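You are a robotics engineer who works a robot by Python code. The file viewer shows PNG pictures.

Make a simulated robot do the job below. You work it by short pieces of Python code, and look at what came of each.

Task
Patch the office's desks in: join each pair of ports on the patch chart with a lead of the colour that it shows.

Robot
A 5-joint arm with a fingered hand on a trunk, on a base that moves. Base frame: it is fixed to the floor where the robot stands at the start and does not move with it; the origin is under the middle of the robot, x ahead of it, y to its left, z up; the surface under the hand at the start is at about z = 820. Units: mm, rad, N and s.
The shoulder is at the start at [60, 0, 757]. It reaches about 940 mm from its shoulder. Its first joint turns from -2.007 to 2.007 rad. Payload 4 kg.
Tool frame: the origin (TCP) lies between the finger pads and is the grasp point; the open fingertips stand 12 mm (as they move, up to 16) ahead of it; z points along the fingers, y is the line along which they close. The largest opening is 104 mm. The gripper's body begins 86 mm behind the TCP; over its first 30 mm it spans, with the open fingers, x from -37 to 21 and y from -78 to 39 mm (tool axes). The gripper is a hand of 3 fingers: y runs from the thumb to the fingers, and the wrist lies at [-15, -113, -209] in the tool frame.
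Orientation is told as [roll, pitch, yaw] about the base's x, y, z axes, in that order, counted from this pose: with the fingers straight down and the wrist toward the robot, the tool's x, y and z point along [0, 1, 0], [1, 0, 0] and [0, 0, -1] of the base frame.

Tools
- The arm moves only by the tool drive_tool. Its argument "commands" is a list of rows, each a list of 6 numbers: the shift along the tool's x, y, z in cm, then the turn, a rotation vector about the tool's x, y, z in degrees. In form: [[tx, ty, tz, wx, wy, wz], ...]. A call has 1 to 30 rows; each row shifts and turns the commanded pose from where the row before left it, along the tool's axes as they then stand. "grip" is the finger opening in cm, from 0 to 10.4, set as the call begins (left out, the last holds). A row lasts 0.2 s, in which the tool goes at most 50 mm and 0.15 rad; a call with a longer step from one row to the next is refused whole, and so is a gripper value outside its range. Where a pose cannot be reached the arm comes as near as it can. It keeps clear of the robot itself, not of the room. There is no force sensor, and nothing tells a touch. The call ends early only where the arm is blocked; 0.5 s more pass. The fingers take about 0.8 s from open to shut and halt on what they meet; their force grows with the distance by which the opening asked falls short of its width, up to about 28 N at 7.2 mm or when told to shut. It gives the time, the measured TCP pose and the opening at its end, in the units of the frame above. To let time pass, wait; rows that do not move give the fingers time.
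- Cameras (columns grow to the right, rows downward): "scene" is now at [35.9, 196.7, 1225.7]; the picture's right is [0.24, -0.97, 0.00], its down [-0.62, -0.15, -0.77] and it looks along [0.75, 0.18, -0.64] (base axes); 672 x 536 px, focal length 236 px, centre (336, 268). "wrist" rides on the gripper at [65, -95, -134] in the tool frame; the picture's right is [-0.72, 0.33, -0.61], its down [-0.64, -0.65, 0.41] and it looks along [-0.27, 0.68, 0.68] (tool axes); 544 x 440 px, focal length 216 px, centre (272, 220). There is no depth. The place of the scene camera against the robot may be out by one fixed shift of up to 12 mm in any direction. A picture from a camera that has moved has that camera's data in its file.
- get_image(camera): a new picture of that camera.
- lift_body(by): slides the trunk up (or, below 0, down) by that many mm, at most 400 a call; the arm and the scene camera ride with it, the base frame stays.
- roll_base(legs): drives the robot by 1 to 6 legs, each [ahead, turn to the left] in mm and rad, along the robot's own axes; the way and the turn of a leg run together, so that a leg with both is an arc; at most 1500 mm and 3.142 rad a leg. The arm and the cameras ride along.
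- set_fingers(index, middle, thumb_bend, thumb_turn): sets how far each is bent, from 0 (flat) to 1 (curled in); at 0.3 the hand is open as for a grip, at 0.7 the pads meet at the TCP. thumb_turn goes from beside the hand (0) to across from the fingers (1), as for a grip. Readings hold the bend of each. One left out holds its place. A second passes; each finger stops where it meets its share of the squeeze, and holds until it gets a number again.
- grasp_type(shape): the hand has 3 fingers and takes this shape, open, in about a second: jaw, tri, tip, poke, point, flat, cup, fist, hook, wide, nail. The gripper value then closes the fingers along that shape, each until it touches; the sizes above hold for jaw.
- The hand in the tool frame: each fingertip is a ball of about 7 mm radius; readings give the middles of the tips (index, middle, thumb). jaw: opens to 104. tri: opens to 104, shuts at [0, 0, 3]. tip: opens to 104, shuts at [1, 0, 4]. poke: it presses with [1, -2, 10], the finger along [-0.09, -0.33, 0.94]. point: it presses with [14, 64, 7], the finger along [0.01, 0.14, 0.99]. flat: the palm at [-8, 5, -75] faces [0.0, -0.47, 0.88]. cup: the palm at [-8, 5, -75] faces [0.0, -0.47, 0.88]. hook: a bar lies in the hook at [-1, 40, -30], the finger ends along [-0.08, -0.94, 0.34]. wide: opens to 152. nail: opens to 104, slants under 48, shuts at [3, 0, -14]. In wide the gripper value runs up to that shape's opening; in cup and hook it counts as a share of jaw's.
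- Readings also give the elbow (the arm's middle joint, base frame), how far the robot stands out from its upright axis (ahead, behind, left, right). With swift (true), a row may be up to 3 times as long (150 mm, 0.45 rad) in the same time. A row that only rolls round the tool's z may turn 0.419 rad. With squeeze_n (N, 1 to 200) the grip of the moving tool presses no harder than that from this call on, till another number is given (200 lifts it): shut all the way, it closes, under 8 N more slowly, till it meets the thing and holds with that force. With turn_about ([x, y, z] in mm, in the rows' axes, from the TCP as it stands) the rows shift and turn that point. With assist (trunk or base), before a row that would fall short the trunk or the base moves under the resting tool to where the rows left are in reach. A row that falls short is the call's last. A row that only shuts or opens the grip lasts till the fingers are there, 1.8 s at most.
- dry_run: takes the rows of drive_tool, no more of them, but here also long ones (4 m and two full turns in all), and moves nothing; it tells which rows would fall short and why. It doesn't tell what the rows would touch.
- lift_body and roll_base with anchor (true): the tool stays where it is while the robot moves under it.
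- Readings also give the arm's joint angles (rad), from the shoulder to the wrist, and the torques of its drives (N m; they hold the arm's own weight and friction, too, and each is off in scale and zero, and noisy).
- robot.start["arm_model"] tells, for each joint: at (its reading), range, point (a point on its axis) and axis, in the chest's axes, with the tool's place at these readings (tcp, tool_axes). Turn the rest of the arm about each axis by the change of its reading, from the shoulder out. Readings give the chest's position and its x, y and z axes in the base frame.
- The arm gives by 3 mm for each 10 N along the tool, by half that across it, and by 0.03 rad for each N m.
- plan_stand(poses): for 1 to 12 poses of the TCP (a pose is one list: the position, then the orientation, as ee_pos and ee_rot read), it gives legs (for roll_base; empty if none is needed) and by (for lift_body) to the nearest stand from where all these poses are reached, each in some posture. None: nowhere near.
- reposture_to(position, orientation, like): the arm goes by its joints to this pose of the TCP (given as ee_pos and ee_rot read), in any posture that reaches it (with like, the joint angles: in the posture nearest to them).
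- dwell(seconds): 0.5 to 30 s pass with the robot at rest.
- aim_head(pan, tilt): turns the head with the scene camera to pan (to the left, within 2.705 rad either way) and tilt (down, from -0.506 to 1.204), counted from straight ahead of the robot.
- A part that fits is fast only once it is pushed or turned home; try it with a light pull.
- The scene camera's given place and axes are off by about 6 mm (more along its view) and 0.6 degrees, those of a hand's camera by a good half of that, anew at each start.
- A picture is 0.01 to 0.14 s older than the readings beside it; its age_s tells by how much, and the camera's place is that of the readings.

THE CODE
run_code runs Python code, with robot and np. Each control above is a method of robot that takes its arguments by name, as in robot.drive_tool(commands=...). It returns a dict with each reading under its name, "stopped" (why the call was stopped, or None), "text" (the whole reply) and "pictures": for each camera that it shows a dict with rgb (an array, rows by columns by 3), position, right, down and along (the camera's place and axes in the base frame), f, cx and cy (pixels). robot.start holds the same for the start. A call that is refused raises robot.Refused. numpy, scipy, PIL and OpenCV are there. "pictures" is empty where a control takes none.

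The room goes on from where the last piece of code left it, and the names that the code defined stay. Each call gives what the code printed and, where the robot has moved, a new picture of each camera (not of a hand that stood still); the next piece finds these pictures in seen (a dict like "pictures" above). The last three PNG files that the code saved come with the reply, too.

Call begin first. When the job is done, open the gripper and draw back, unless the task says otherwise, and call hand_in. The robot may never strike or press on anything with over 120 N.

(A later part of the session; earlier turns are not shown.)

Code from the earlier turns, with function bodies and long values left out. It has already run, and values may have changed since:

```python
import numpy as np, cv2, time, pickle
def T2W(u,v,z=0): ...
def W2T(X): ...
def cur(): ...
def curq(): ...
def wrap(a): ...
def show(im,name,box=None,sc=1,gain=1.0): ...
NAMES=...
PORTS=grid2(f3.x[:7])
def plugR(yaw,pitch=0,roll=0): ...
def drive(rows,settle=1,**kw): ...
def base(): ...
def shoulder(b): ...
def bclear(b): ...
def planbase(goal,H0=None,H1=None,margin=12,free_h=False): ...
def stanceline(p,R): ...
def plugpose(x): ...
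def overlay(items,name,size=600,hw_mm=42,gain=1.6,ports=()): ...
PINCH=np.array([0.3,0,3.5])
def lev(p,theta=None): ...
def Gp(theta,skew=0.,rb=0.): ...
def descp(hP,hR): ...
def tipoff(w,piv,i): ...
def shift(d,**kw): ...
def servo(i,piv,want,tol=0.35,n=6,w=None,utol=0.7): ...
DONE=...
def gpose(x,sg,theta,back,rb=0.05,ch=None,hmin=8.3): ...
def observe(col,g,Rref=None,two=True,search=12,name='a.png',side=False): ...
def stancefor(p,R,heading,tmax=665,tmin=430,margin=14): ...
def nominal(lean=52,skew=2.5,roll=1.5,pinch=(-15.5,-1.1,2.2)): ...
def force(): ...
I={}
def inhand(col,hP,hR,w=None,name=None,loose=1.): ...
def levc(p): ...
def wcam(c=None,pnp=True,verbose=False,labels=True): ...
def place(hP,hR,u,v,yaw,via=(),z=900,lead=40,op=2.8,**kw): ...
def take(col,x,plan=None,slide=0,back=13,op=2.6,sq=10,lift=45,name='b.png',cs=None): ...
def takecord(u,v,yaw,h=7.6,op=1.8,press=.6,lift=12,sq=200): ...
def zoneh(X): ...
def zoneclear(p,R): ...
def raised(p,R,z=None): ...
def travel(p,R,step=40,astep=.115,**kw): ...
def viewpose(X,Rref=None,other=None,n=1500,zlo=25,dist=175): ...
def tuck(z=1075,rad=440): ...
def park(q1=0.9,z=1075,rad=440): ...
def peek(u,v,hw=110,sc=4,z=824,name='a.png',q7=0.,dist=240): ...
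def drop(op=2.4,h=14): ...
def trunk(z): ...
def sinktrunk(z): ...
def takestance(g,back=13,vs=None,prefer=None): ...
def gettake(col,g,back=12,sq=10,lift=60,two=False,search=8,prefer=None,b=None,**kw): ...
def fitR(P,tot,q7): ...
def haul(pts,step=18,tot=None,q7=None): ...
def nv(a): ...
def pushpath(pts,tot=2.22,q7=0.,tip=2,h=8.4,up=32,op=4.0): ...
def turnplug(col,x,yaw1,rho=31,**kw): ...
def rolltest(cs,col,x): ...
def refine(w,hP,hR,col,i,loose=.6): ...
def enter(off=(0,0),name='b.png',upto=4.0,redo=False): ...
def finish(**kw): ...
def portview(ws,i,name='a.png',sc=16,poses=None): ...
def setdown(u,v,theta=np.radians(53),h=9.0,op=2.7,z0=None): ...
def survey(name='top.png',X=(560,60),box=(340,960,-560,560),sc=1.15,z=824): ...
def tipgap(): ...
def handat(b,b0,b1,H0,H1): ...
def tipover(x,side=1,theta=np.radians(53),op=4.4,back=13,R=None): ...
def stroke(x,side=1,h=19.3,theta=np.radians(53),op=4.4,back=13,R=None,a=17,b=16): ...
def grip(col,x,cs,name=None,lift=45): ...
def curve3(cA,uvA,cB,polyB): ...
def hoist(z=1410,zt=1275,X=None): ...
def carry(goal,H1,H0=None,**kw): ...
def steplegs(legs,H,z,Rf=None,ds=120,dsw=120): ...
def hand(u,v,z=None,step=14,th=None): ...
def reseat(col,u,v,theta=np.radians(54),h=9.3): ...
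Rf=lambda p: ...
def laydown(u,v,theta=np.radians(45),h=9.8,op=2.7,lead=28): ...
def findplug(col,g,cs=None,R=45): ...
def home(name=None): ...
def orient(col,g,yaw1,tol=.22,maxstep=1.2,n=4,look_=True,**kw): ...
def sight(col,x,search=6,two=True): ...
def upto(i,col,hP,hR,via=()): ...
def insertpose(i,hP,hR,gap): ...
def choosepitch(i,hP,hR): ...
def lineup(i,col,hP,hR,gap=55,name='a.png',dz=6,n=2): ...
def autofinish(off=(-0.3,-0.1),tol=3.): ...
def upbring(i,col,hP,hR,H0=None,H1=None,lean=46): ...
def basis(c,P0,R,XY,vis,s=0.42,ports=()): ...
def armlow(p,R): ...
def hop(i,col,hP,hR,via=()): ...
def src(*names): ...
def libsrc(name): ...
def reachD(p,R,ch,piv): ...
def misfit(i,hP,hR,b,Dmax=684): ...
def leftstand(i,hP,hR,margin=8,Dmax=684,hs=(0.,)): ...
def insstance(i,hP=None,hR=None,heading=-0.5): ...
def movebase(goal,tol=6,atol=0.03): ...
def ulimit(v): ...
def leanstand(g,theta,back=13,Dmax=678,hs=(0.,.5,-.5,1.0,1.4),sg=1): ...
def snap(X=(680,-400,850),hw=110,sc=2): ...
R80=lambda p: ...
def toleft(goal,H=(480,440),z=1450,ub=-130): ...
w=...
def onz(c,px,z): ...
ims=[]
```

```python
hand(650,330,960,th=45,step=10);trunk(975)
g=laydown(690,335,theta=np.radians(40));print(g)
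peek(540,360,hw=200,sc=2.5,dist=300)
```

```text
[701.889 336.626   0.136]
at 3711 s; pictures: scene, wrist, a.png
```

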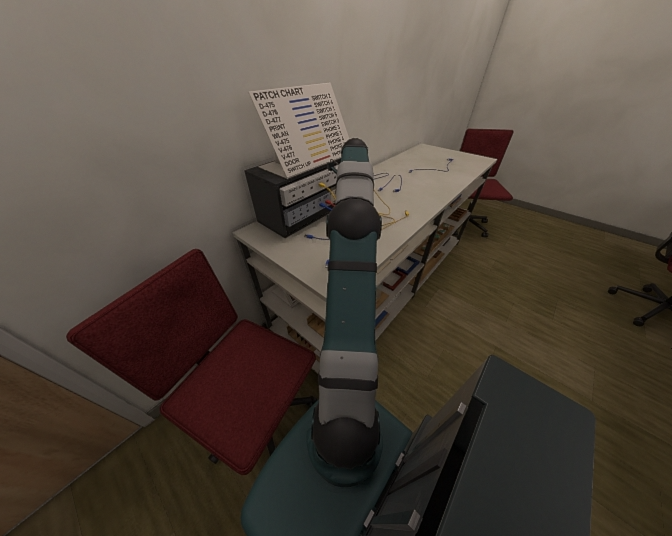

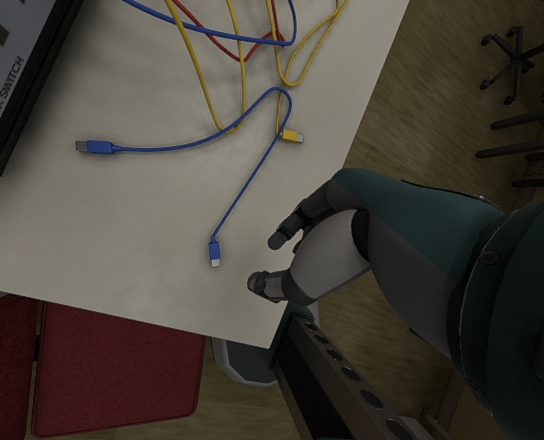

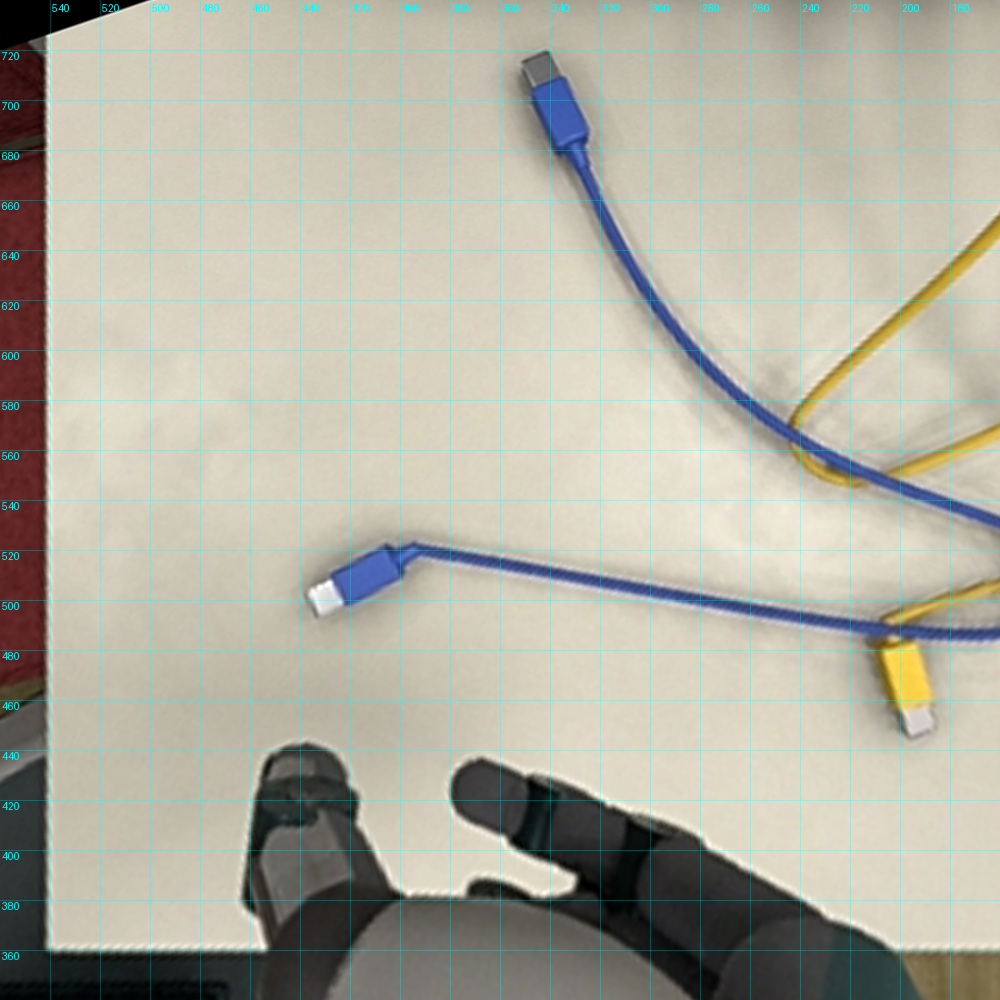

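```python
def beststand(g,goal,H,theta=53,hs=(-1.5,-1.35,-1.2,-1.0,-.5,0.,.5,1.0,1.3,1.45)):
    g=np.r_[g,np.zeros(6-len(g))];P0,Rp=plugpose(g);R=Rp@Gp(np.radians(theta),.0,.015);p=P0-15*Rp[:,0]-R@PINCH;a=stanceline(p,R)[1];rad=np.arctan2(a[1],a[0]);out=[]
    for h in hs:
        b=stancefor(p,R,h,tmax=672)
        if b is None or abs(rad-h)>1.6: continue
        try: c,legs=planbase(goal,H[0],H[1],b0=b,cost_=True)
        except ValueError: continue
        out.append((c,b,legs))
    out.sort(key=lambda o:o[0]);print(np.round(out[0][1],2),np.round(out[0][2],2).tolist());return out[0][1]
g=np.array([708,341,np.radians(24)])
i=NAMES.index('S4');col='b';goal=insstance(i,*nominal(50,0));print(goal)
b=beststand(g,goal,((650,330),(650,320)))
tuck();movebase(b)
x,cs=observe(col,np.r_[g,0,0,0],Rref=gpose(np.r_[g,0,0,0],1,np.radians(53),15)[1],search=6);x=rolltest(cs,col,x);print(x,np.degrees(gpose(x,1,np.radians(53),15,0.)[2]))
overlay([(c,)+plugpose(x) for c in cs],'a.png',size=500,hw_mm=40)
```

```text
[ 31.762 817.023   0.   ]
[ 15.   583.04  -1.2 ] [[0.0, 0.01], [-251.88, 0.0], [0.0, 1.19], [110.0, 0.0]]
plug [703.8 340.7] yaw 23.6 lift 0.0 pitch -0.3 roll -3.6 rms 0.10
[(np.float64(0.095), -4), (np.float64(0.105), 104), (np.float64(0.114), -24), (np.float64(0.122), 4)]
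[703.753 340.703   0.412   0.036  -0.006  -0.063] 1.6305897374671365
at 3732 s; pictures: scene, wrist, a.png
```

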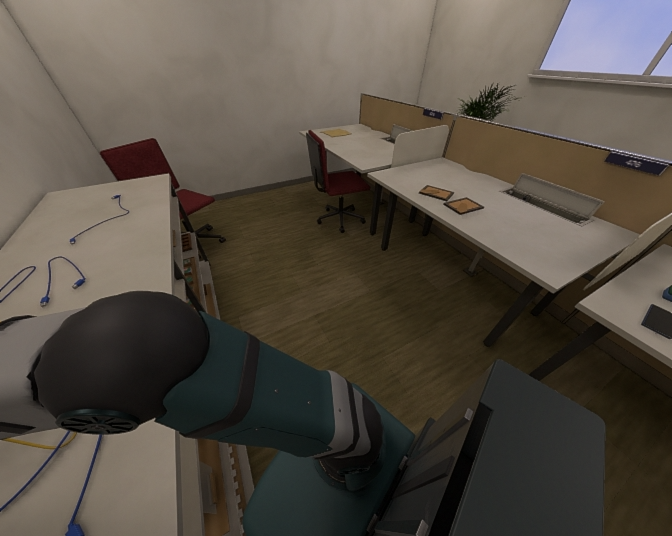

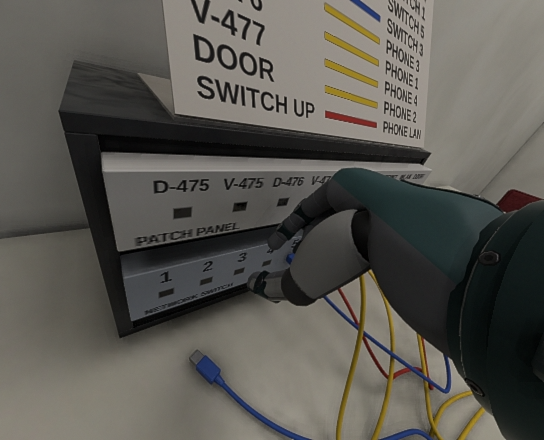

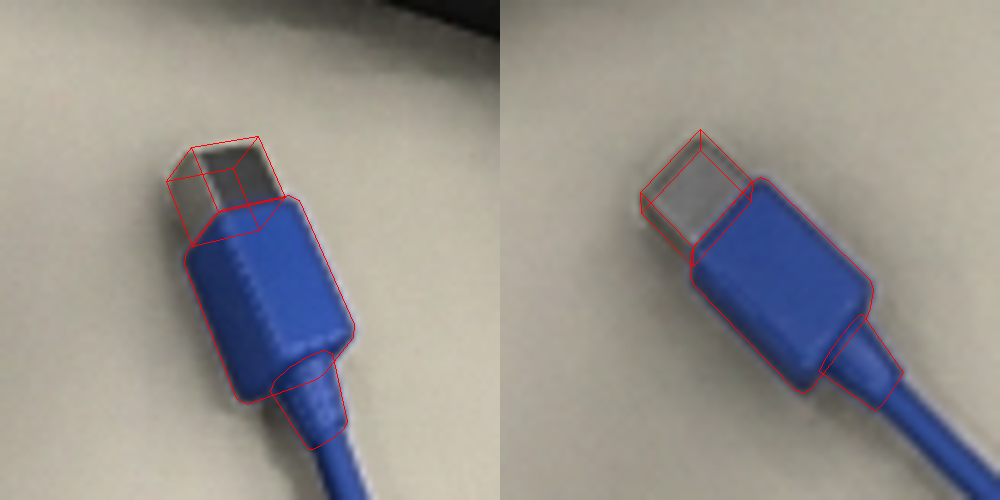

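```python
def lowcarry(goal,H1,H0=None,z=845,th=57):
    X=W2T(cur()[0]);H0=X[:2] if H0 is None else H0
    hand(*H0,z,step=10,th=th);carry(goal,H1,H0,z=z,Rf=lambda p:lev(p,np.radians(th)),ds=95,dsw=110);print(base(),bclear(base()))
hP,hR=grip(col,x,cs,lift=14)
lowcarry(goal,(650,325),(660,335))
hand(665,320,860,step=12,th=57)
hP,hR,w=inhand(col,hP,hR);print(tipgap())
hand(685,295,918,step=12,th=55)
hP,hR=lineup(i,col,hP,hR,gap=36,dz=2);print(tipgap())
```

```text
skew 1.6 q [-0.858  0.686  1.879 -0.531  1.088]
before closing: pinch [-15.18   0.43   3.04] skew 1.8 roll 1.0 lean 53.3 wrist 0.97
opening 15.9 [[0.7, 12.4, 3.5], [1.2, -13.6, 2.7]]
in hand: pinch [-14.5    0.02   2.81] skew -1.2 roll 1.0 lean 53.9 rms 13 | prior pinch [-15.18  -0.05   3.04] skew 1.4 roll 1.0 lean 53.3
legs [[0.0, 0.0], [-253.38, 0.0], [0.0, 1.2], [110.0, 0.0]]
[ 31.889 813.725   0.002] 9.291943461032076
in hand: pinch [-15.91   0.47   2.81] skew 0.9 roll 5.4 lean 50.2 rms 17 | prior pinch [-15.18   0.1    3.04] skew 1.4 roll 1.0 lean 53.3
25.9
in hand: pinch [-15.67   0.3    3.34] skew 0.8 roll 1.0 lean 48.6 rms 16 | prior pinch [-15.18   0.2    3.04] skew 1.4 roll 1.0 lean 53.3
in hand: pinch [-15.43   0.21   3.22] skew 0.5 roll 0.0 lean 49.8 rms 15 | prior pinch [-15.18   0.2    3.04] skew 1.4 roll 1.0 lean 53.3
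misfit 0.05 roll,pitch(down),yaw [-0.2 -0.3 -0.5] (array([0.77 , 1.008, 0.905, 0.193, 1.107]), True)
24.9
at 3782 s; pictures: scene, wrist, b.png, a.png
```

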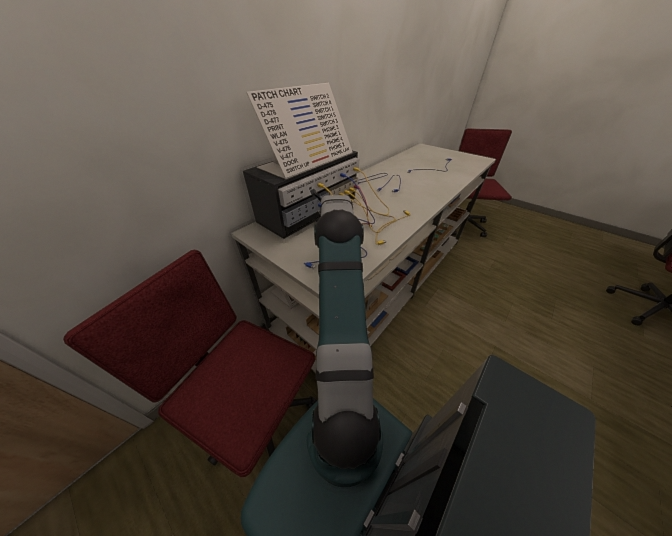

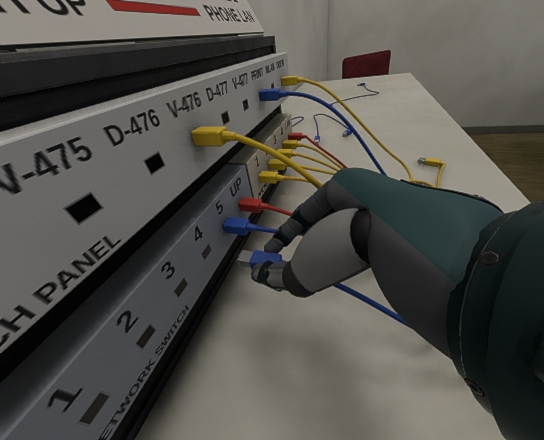

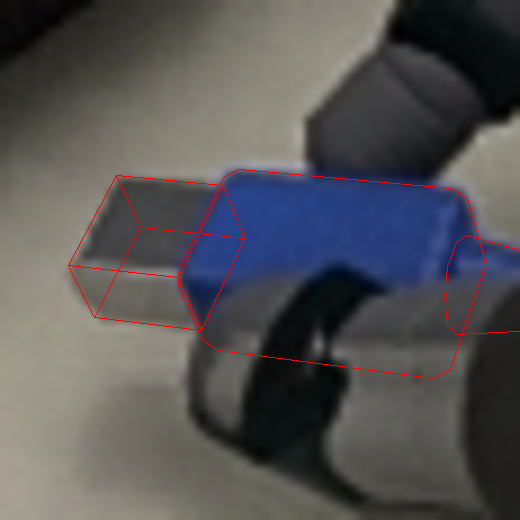

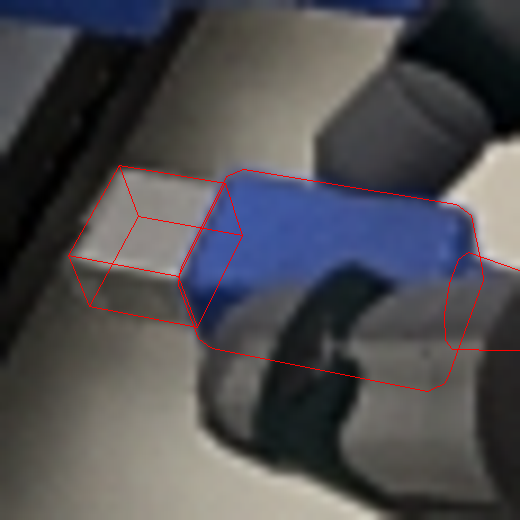

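```python
ok=autofinish();print(ok,DONE)
```

```text
near fit: pinch [-15.47   0.14   3.38] skew 0.2 roll 0.5 lean 49.8 rms 24 tip moved [ 0.04  0.2  -0.19]
start [-2.335 -0.45  -0.432] F -0.3 ports 19 opening 11.8
  [-0.937 -0.663  0.134] [ 0.024  0.059 -0.105] depth -1.0 F -0.2
  [0.007 0.001 0.697] [0.029 0.028 0.014] depth -0.0 F 0.2
  [ 0.729 -0.247  0.552] [ 0.164  0.177 -0.578] depth 0.6 F 0.8
  [ 3.576 -0.792 -0.656] [ 0.913  0.482 -1.168] depth 2.7 F 2.5
  [ 4.032 -0.232 -0.339] [ 1.133  0.483 -1.952] depth 3.0 F 5.5
  [ 6.111 -0.502  1.373] [ 1.518  1.128 -3.544] depth 4.7 F 5.5
  [ 7.9 -0.3  1.1] [ 1.8  0.9 -3.1] depth 6.2 F 8.1 sq 10 gap 23.8
  [ 9.6 -0.7  1.3] [ 2.6  1.1 -3.6] depth 7.1 F 11.1 sq 14 gap 23.7
  [11.2 -1.   0.8] [ 3.1  1.  -3.2] depth 8.3 F 14.5 sq 14 gap 23.4
  [13.8 -0.5  0.2] [ 2.5  0.9 -3.5] depth 11.4 F 12.5 sq 14 gap 23.3
  [15.4 -0.6  0.4] [ 2.6  1.1 -3.1] depth 12.9 F 14.9 sq 14 gap 23.4
  [16.7 -0.5  0.7] [ 4.   1.2 -2. ] depth 12.9 F 18.4 sq 14 gap 23.4
pulled with 4.1 N [13.158  0.72  -0.854]
gap to the panel -0.9 -0.4
done
True {'P4': 'y', 'PLAN': 'r', 'S5': 'b', 'SUP': 'r', 'P3': 'y', 'P2': 'y', 'P1': 'y', 'DOOR': 'y', 'PRINT': 'b', 'V476': 'y', 'S4': 'b'}
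at 3801 s; pictures: scene, wrist, a.png, b.png
```

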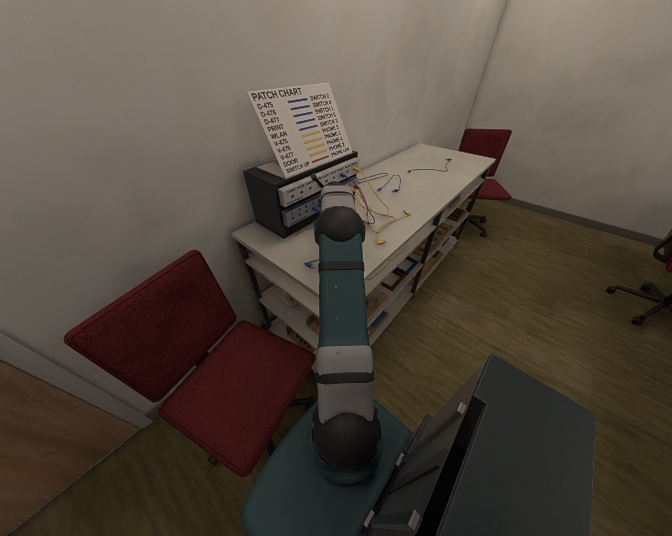

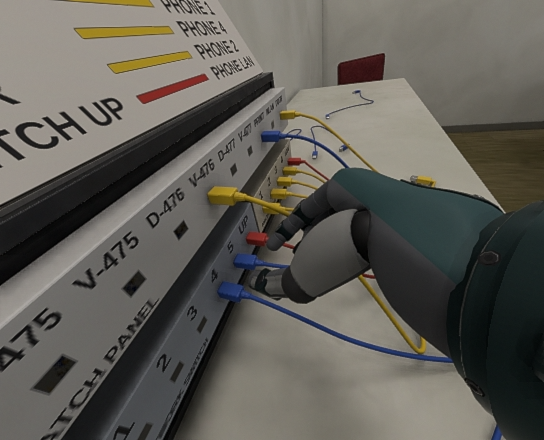

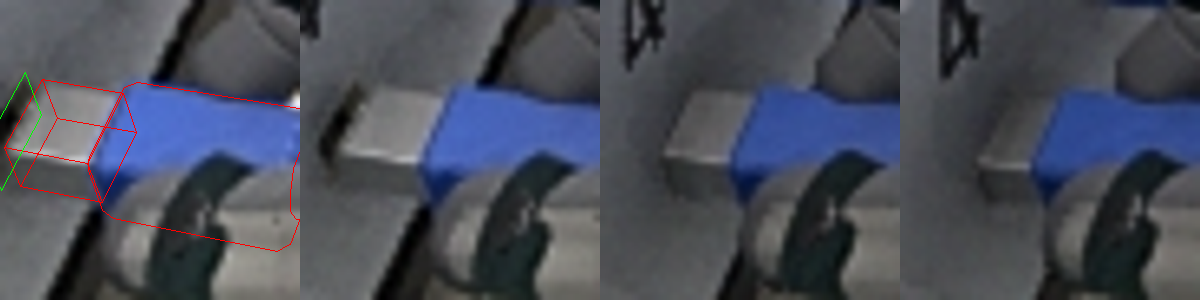

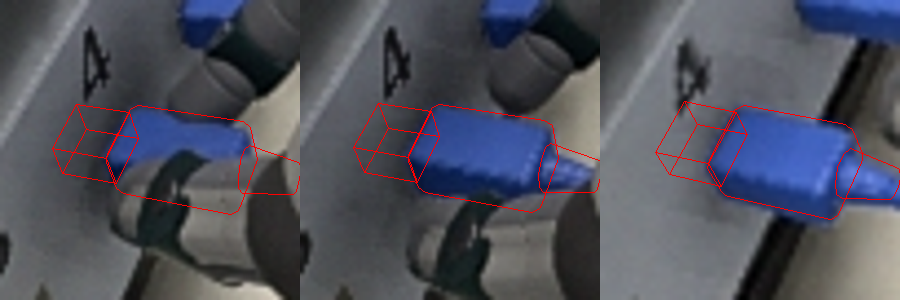

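```python
shift([-10,55,10]);tuck()
peek(510,380,hw=170,sc=3,dist=240)
```

```text
at 3812 s; pictures: scene, wrist, a.png
```

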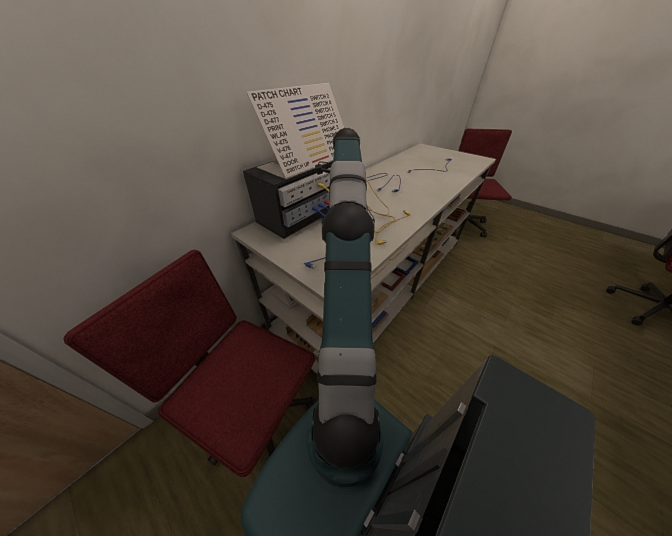

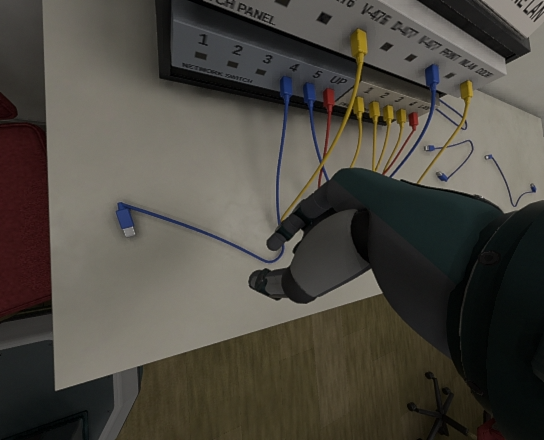

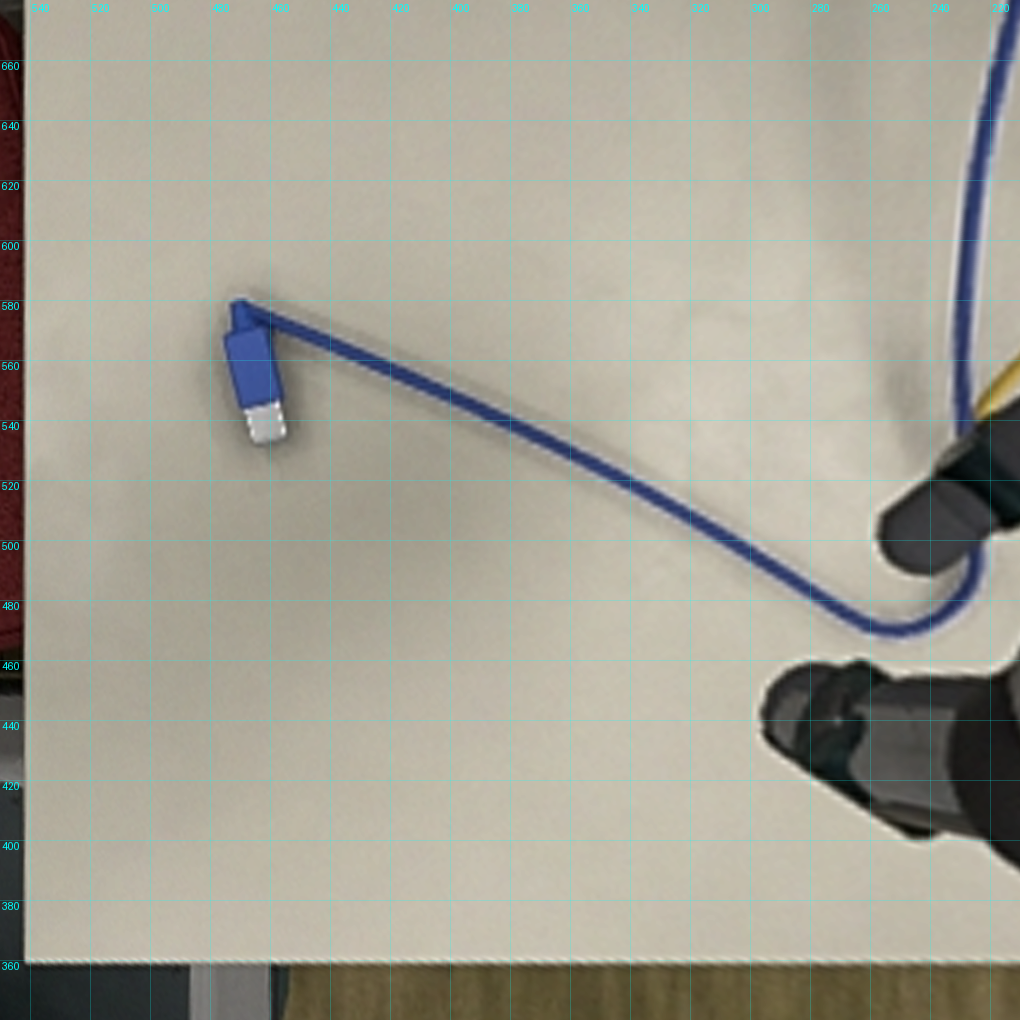

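```python
x=orient('b',[545,464,np.radians(192)],np.radians(62),maxstep=1.25)
print(x[:2],np.degrees(x[2]))
```

```text
found [544.516 462.221] 192.235912962158 [np.float64(0.2), np.float64(0.2), np.float64(0.2), np.float64(0.22), np.float64(0.41)]
tip at [552.756 444.093 830.267] wrist 0.53
found [561.358 502.27 ] 112.19636209013323 [np.float64(0.11)]
tip at [544.642 490.044 830.861] wrist -0.12
found [596.389 497.879] 57.618142659077876 [np.float64(0.08)]
[596.389 497.879] 57.618142659077876
at 3836 s; pictures: scene, wrist, b.png, a.png
```

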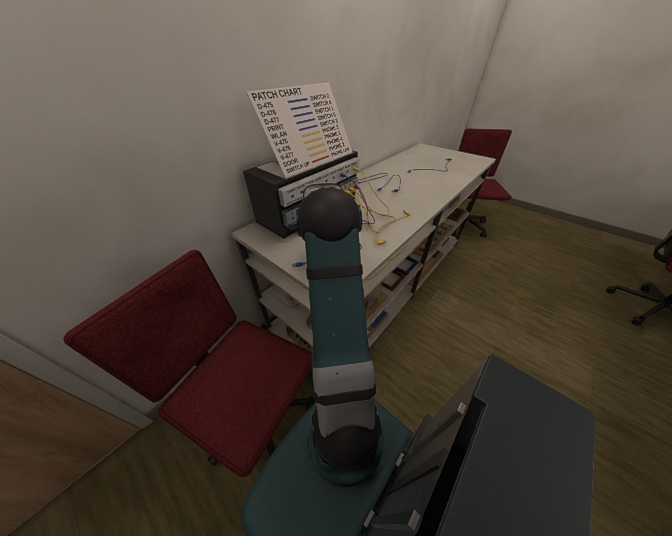

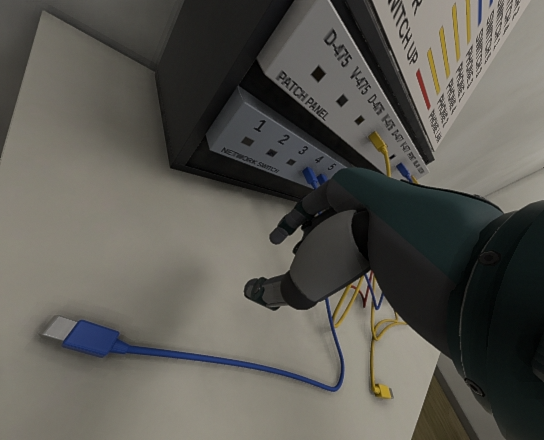

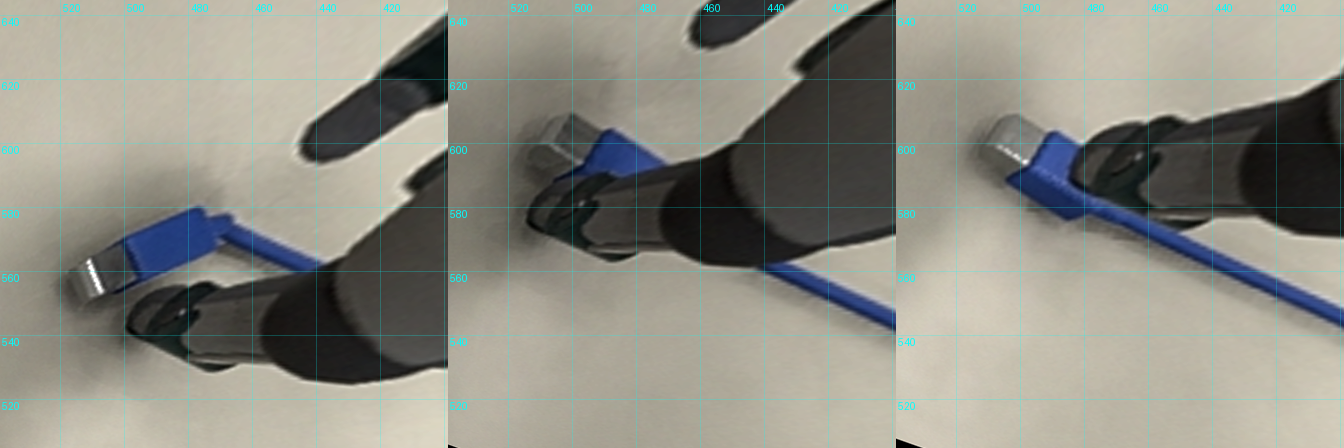

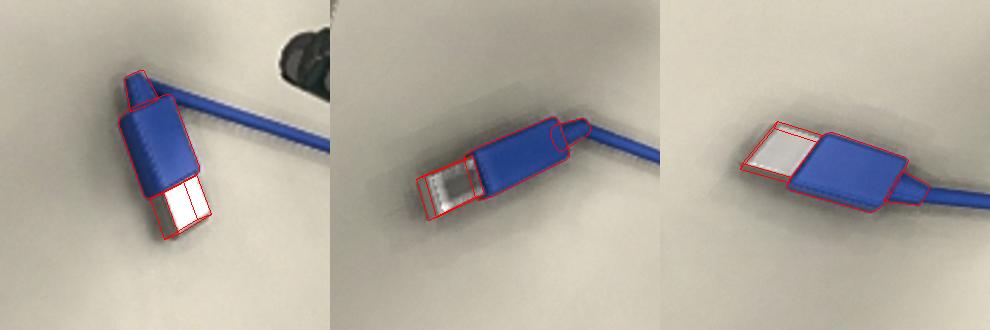

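```python
def gosight(port,col,g,H1,lean=48,search=6):
    global i,goal,x,cs
    i=NAMES.index(port);goal=insstance(i,*nominal(lean,0));print('goal',goal)
    g=np.r_[g[:3],0,0,0];b=beststand(g,goal,(g[:2]-15*nv(g[2]),H1))
    if np.linalg.norm(b[:2]-base()[:2])>20 or abs(b[2]-base()[2])>.2: tuck();movebase(b)
    x,cs=observe(col,g,Rref=gpose(g,1,np.radians(53),15)[1],search=search);x=rolltest(cs,col,x)
    print(np.round(x[:2],1),'yaw %.1f lift %.1f pitch %.1f roll %.1f'%(np.degrees(x[2]),x[3],np.degrees(x[4]),np.degrees(x[5])),'skew %.1f'%np.degrees(gpose(x,1,np.radians(53),15,0.)[2]))
    overlay([(c,)+plugpose(x) for c in cs],'a.png',size=500,hw_mm=40)
gosight('D476','b',x,(660,360))
```

```text
goal [ 31.227 824.025   0.   ]
[-40.   349.39  -1.35] [[-50.0, 0.0], [0.0, -0.16], [-426.75, 0.0], [0.0, 1.51], [110.0, 0.0]]
Traceback (most recent call last):
  File "code246", line 9, in <module>
    gosight('D476','b',x,(660,360))
    ~~~~~~~^^^^^^^^^^^^^^^^^^^^^^^^
  File "code246", line 6, in gosight
    x,cs=observe(col,g,Rref=gpose(g,1,np.radians(53),15)[1],search=search);x=rolltest(cs,col,x)
         ~~~~~~~^^^^^^^^^^^^^^^^^^^^^^^^^^^^^^^^^^^^^^^^^^^^^^^^^^^^^^^^^^
ValueError: no safe way
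at 3849 s; pictures: scene, wrist
```

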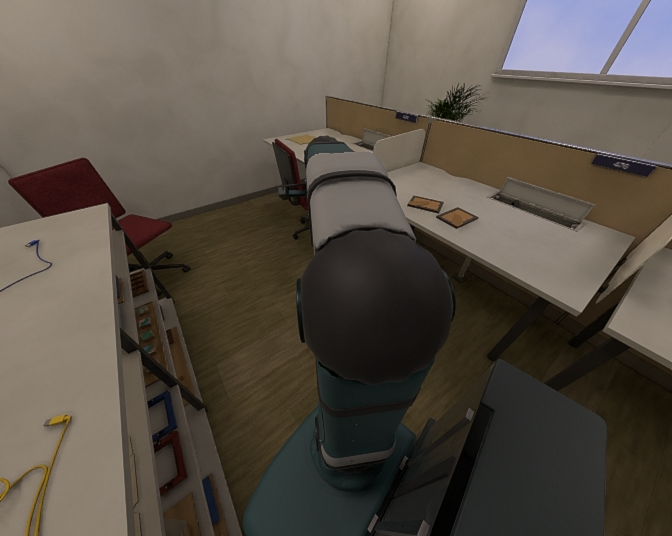

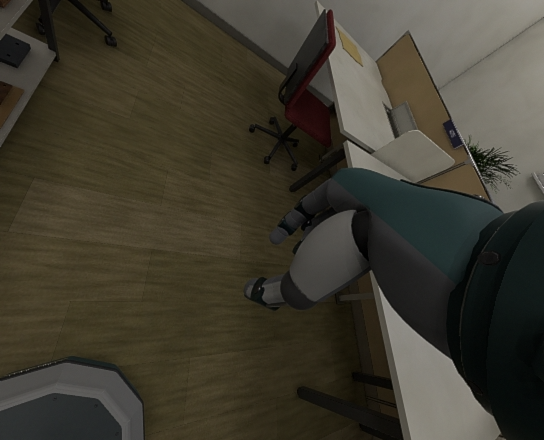

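```python
def face(X):
    b=base();e=np.array(X[:2])-shoulder(b);q1=-wrap(np.arctan2(e[1],e[0])-b[2])
    if abs(q1-curq()[0])>.5: park(float(np.clip(q1,-1.85,1.85)))
def gosight(port,col,g,H1,lean=48,search=6,b=None):
    global i,goal,x,cs
    i=NAMES.index(port);goal=insstance(i,*nominal(lean,0));print('goal',goal)
    g=np.r_[g[:3],0,0,0];b=beststand(g,goal,(g[:2]-15*nv(g[2]),H1)) if b is None else b
    if np.linalg.norm(b[:2]-base()[:2])>20 or abs(b[2]-base()[2])>.2: tuck();movebase(b)
    face(g)
    x,cs=observe(col,g,Rref=gpose(g,1,np.radians(53),15)[1],search=search);x=rolltest(cs,col,x)
    print(np.round(x[:2],1),'yaw %.1f lift %.1f pitch %.1f roll %.1f'%(np.degrees(x[2]),x[3],np.degrees(x[4]),np.degrees(x[5])),'skew %.1f'%np.degrees(gpose(x,1,np.radians(53),15,0.)[2]))
    overlay([(c,)+plugpose(x) for c in cs],'a.png',size=500,hw_mm=40)
gosight('D476','b',x,(660,360))
```

```text
goal [ 31.227 824.025   0.   ]
[-40.   349.39  -1.35] [[-50.0, 0.0], [0.0, -0.16], [-426.75, 0.0], [0.0, 1.51], [110.0, 0.0]]
plug [596.8 498.2] yaw 57.9 lift -0.4 pitch 0.9 roll -2.9 rms 0.09
[(np.float64(0.092), -3), (np.float64(0.112), -3), (np.float64(0.116), 104), (np.float64(0.13), -26)]
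[596.8 498.2] yaw 57.9 lift -0.4 pitch 0.9 roll -2.9 skew 1.3
at 3862 s; pictures: scene, wrist, a.png
```

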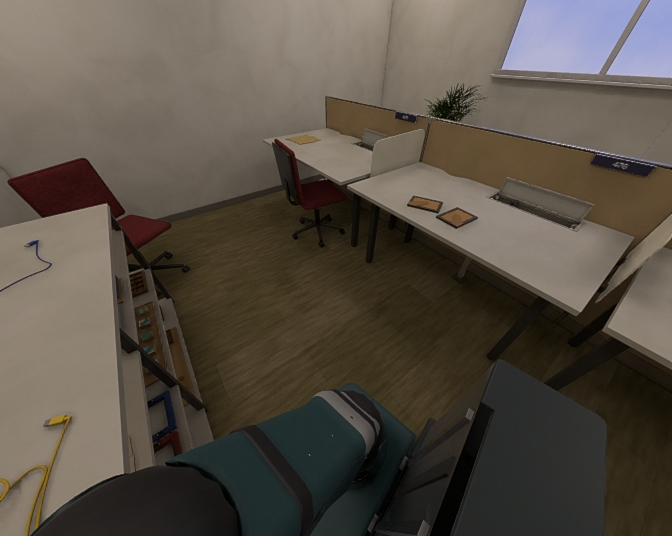

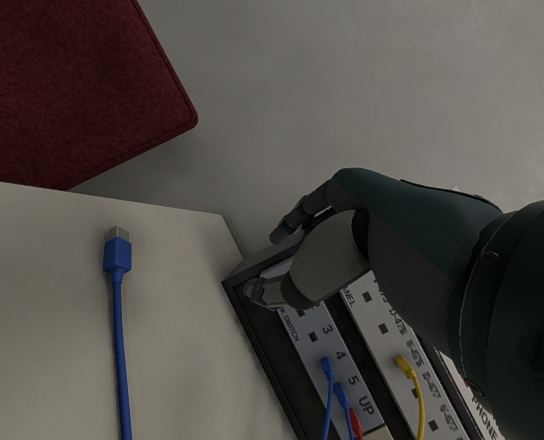

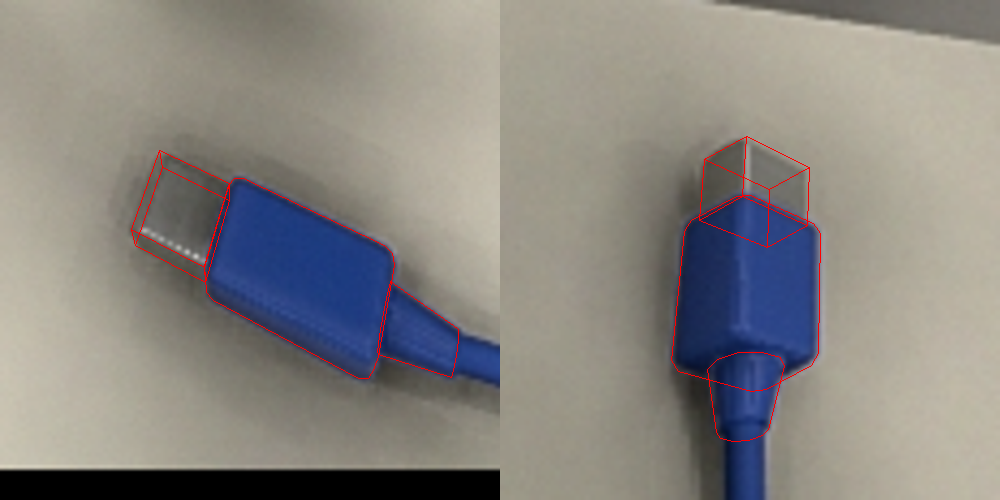

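```python
hP,hR=grip(col,x,cs,lift=14)
lowcarry(goal,(660,385),(598,478))
hand(675,350,850,step=12,th=57)
hP,hR,w=inhand(col,hP,hR,name='b.png');print(tipgap())
hP,hR=hop(i,col,hP,hR,via=[(660,300,985)])
```

```text
skew 1.3 q [-1.615  0.631  2.009 -0.613  1.115]
before closing: pinch [-15.12   0.84   2.76] skew 1.3 roll 0.2 lean 53.3 wrist 1.0
opening 14.0 [[0.2, 11.1, 3.7], [1.7, -14.3, 1.6]]
in hand: pinch [-14.21  -1.21   2.98] skew -1.5 roll 0.9 lean 55.0 rms 10 | prior pinch [-15.12  -1.05   2.76] skew 1.2 roll 0.2 lean 53.3
legs [[-50.0, 0.0], [0.0, -0.15], [-438.58, 0.0], [0.0, 1.5], [110.0, 0.0]]
[ 32.789 823.974   0.01 ] 6.897158337042697
in hand: pinch [-15.19  -2.16   2.11] skew 1.5 roll 2.8 lean 54.6 rms 15 | prior pinch [-15.12  -2.95   2.76] skew 1.2 roll 0.2 lean 53.3
26.4
in hand: pinch [-15.15  -1.57   2.  ] skew 0.5 roll 2.7 lean 54.2 rms 16 | prior pinch [-15.12  -2.3    2.76] skew 1.2 roll 0.2 lean 53.3
in hand: pinch [-15.05  -1.63   2.09] skew 0.9 roll 2.5 lean 53.7 rms 14 | prior pinch [-15.12  -2.3    2.76] skew 1.2 roll 0.2 lean 53.3
misfit 0.41 roll,pitch(down),yaw [-0.4  0.9 -1.3] (array([0.783, 1.007, 0.941, 0.093, 1.103]), True)
25.1
at 3928 s; pictures: scene, wrist, b.png, a.png
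```

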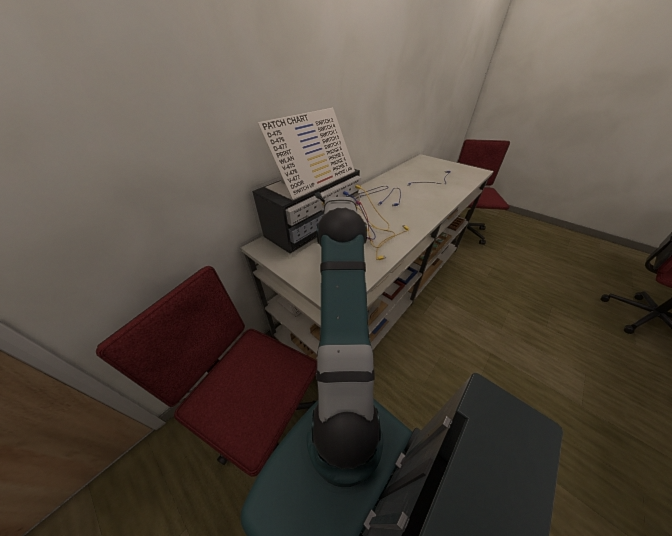

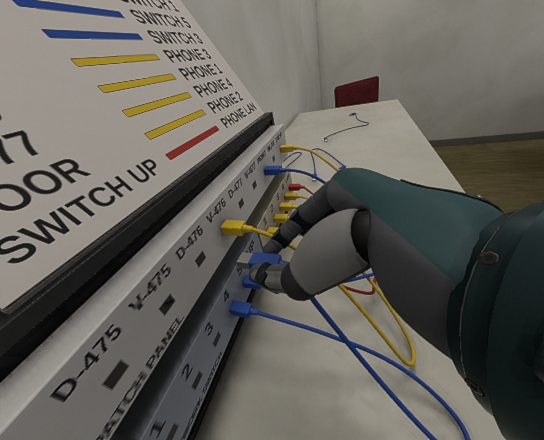

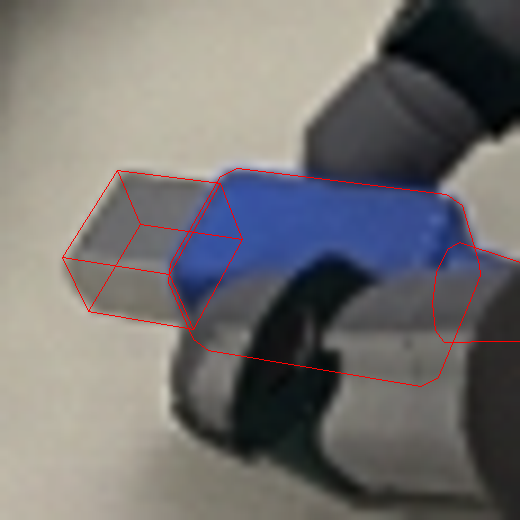

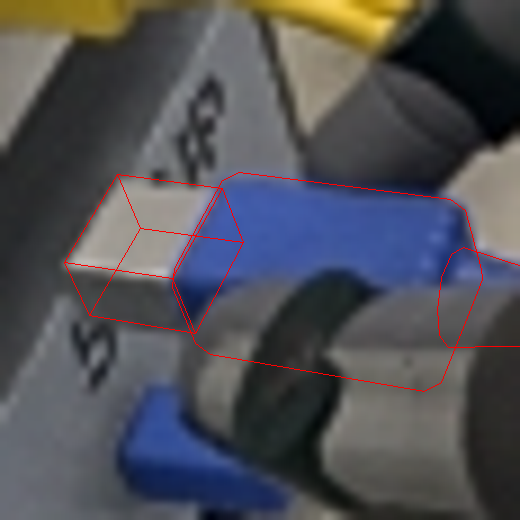

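```python
ok=autofinish();print(ok,DONE)
```

```text
near fit: pinch [-15.16  -1.59   2.  ] skew 0.6 roll 2.5 lean 53.6 rms 19 tip moved [0.11 0.13 0.12]
start [-2.983 -0.006 -0.304] F -0.3 ports 16 opening 12.4
  [-1.574 -0.549 -0.01 ] [ 0.035  0.084 -0.111] depth -1.6 F -0.0
  [-0.106 -0.329 -0.389] [ 0.107  0.056 -0.13 ] depth -0.2 F 1.0
  [ 1.129 -0.879 -0.2  ] [ 1.019  0.381 -1.407] depth 0.2 F 3.5
  [ 1.771 -0.175  0.66 ] [ 1.863  0.361 -2.388] depth -0.0 F 8.4
NOT IN
False {'P4': 'y', 'PLAN': 'r', 'S5': 'b', 'SUP': 'r', 'P3': 'y', 'P2': 'y', 'P1': 'y', 'DOOR': 'y', 'PRINT': 'b', 'V476': 'y', 'S4': 'b'}
at 3936 s; pictures: scene, wrist, a.png, b.png
```

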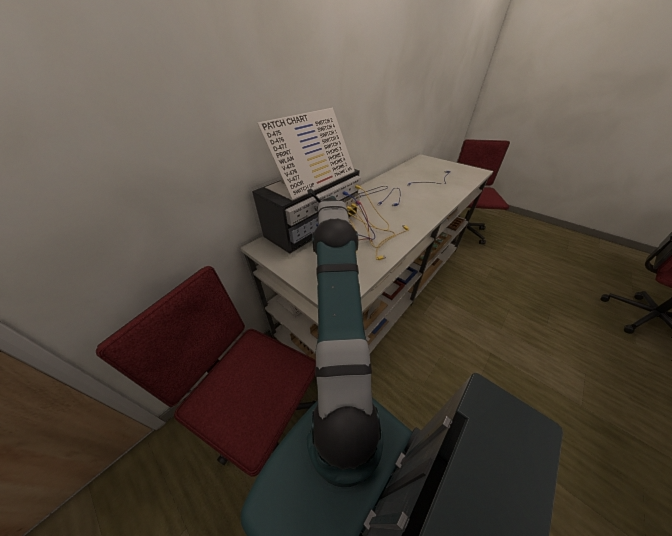

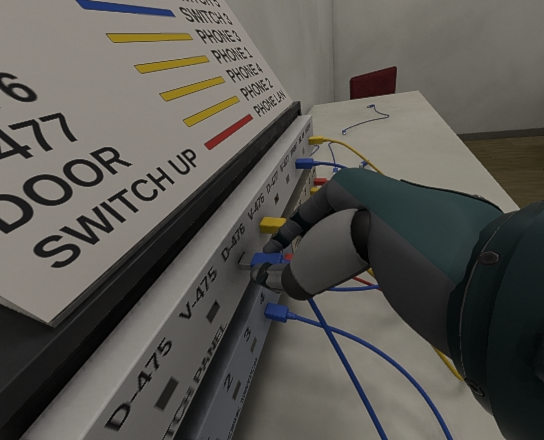

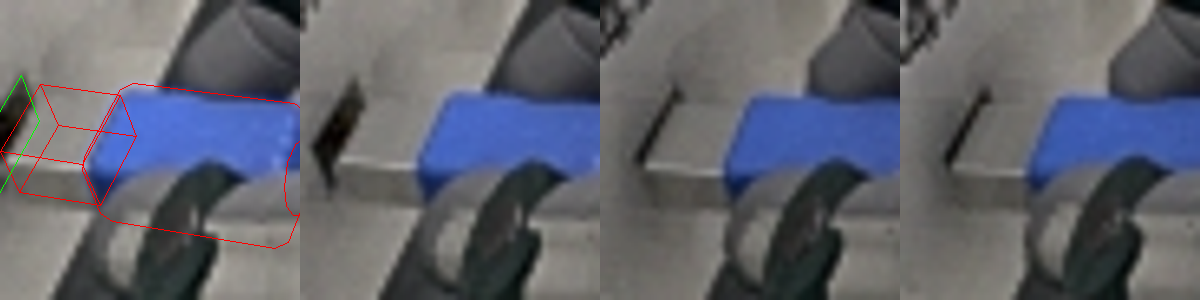

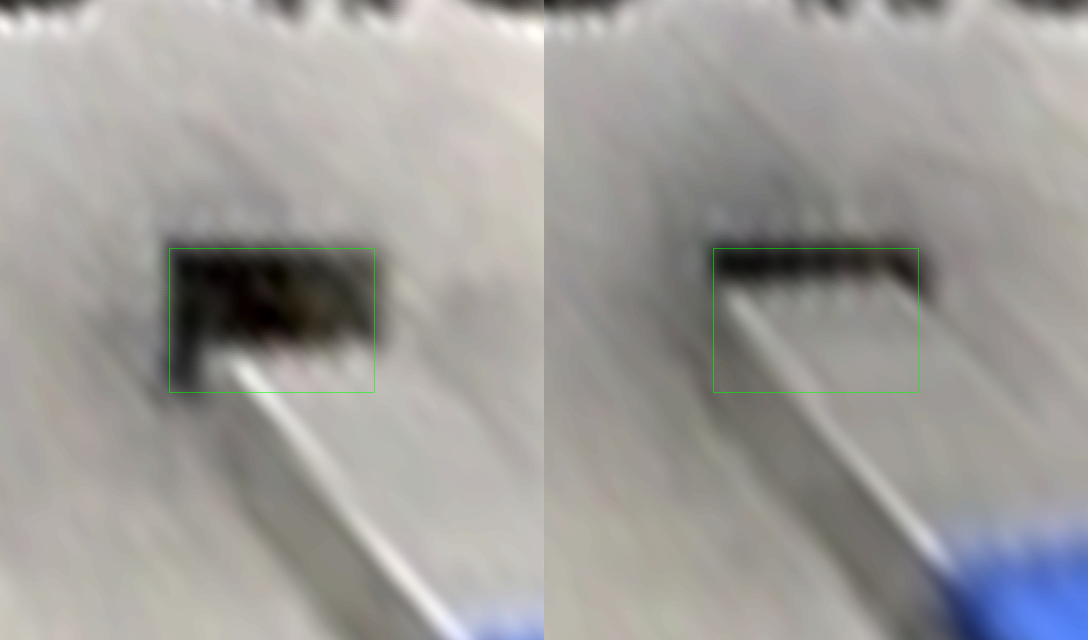

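```python
shift([-9,0,0]);w=wcam();P,R,q=refine(w,I['hP'],I['hR'],col,i);d=W2T(w['tR']@(P+12*R[:,0]-I['piv']));print(descp(P,R),d,tipgap())
if np.abs(d).max()<.8:
    ok=finish(off=(-0.8,1.4))
    if not ok: portview([I['w0'],I['w']],I['i'],'b.png')
```

```text
pinch [-14.72  -1.51   1.92] skew 0.6 roll 3.0 lean 53.7 [-0.406 -0.005  0.11 ] 25.200000000000003
start [-3.123 -1.073  1.174] F -0.5 ports 16 opening 11.8
  [-0.595 -0.688  1.966] [ 0.146  0.078 -0.222] depth -0.7 F -0.5
  [-0.137 -1.295  1.888] [ 0.141  0.067 -0.293] depth -0.3 F -0.3
  [ 1.598 -0.436  0.409] [ 0.357  0.437 -1.46 ] depth 1.3 F 0.8
  [ 2.619 -0.686  1.467] [ 0.755  1.002 -2.607] depth 1.9 F 1.3
  [ 4.686 -0.959  1.251] [ 1.393  1.141 -2.442] depth 3.4 F 3.0
  [ 7.2 -0.8  1.9] [ 1.4  1.2 -4.5] depth 5.9 F 3.2 sq 10 gap 25.1
  [ 8.5 -1.2  2.9] [ 2.2  1.5 -4.8] depth 6.4 F 5.1 sq 10 gap 25.1
  [ 9.5 -1.2  2. ] [ 3.1  1.5 -4.2] depth 6.6 F 9.4 sq 10 gap 24.5
  [10.  -1.3  1.6] [ 3.4  1.1 -3.5] depth 6.8 F 13.3 sq 14 gap 22.5
  [11.3 -1.   2.1] [ 4.8  1.3 -3.8] depth 6.7 F 16.8 sq 14 gap 24.7
  [13.  -1.   1.8] [ 6.8  0.7 -1.5] depth 6.6 F 17.5 sq 14 gap 24.7
NOT IN
at 3946 s; pictures: scene, wrist, a.png, b.png
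```

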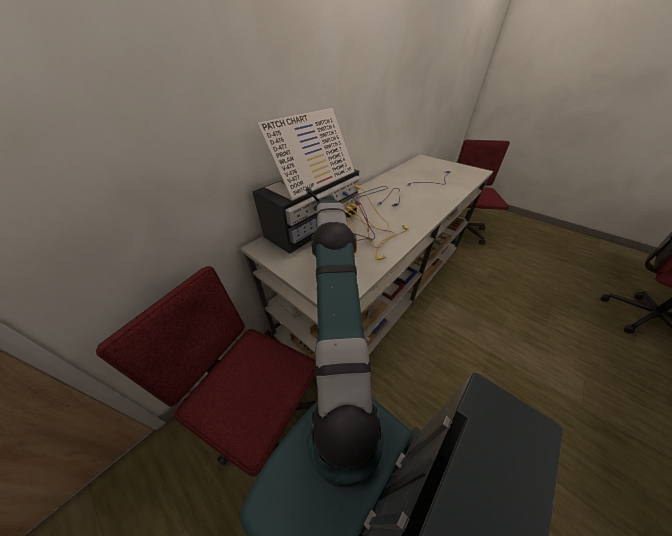

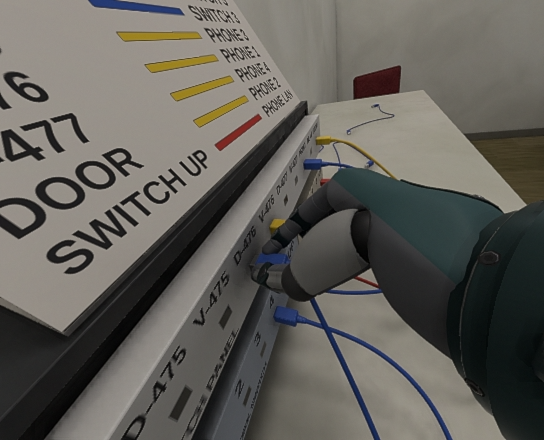

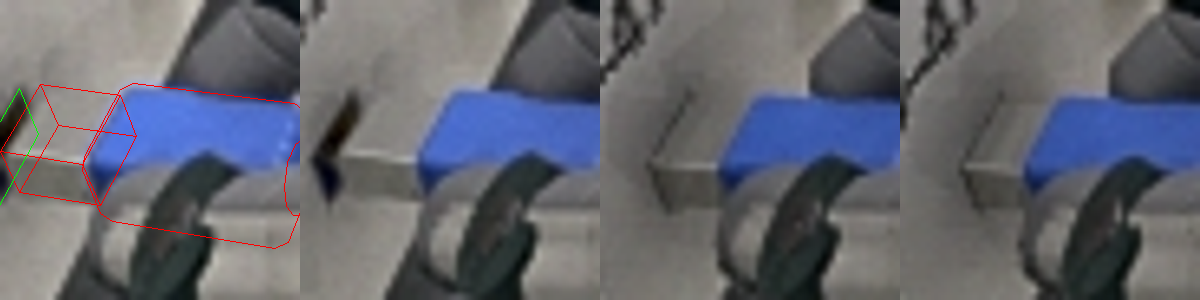

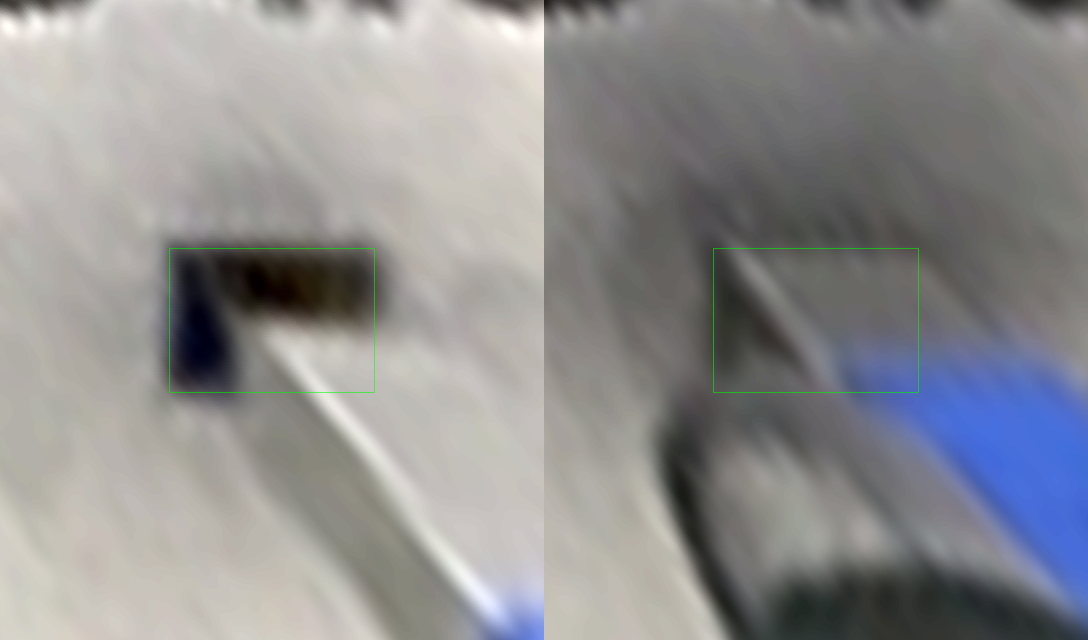

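```python
def regrip(depth,back=2.,sq=18,off=None):
    i,col,hP,hR,piv=[I[k] for k in('i','col','hP','hR','piv')];off=I['off'] if off is None else np.array(off,float)
    shift([-min(force()*.2,4),0,0]);drive([[0]*6]*2,grip=1.95,squeeze_n=200);w=servo(i,piv,[depth-back,*off],tol=.5,n=3);print('open at',tipoff(w,piv,i),'F %.1f'%force())
    drive([[0]*6]*2,grip=1.35);drive([[0]*6]*2,grip=0,squeeze_n=sq);w=wcam();print('closed',tipoff(w,piv,i),'F %.1f'%force(),tipgap());I['off']=off;return w
w=regrip(6.6,off=(-0.7,0.9))
overlay([(w,PORTS[i]+T2W(6.6-12,0,0),plugR(0))],'a.png',size=600,hw_mm=26,gain=1.6)
```

```text
open at [ 4.262 -0.806  0.924] F -0.3
closed [ 4.157 -0.944  0.461] F -0.5 22.5
at 3952 s; pictures: scene, wrist, a.png
```

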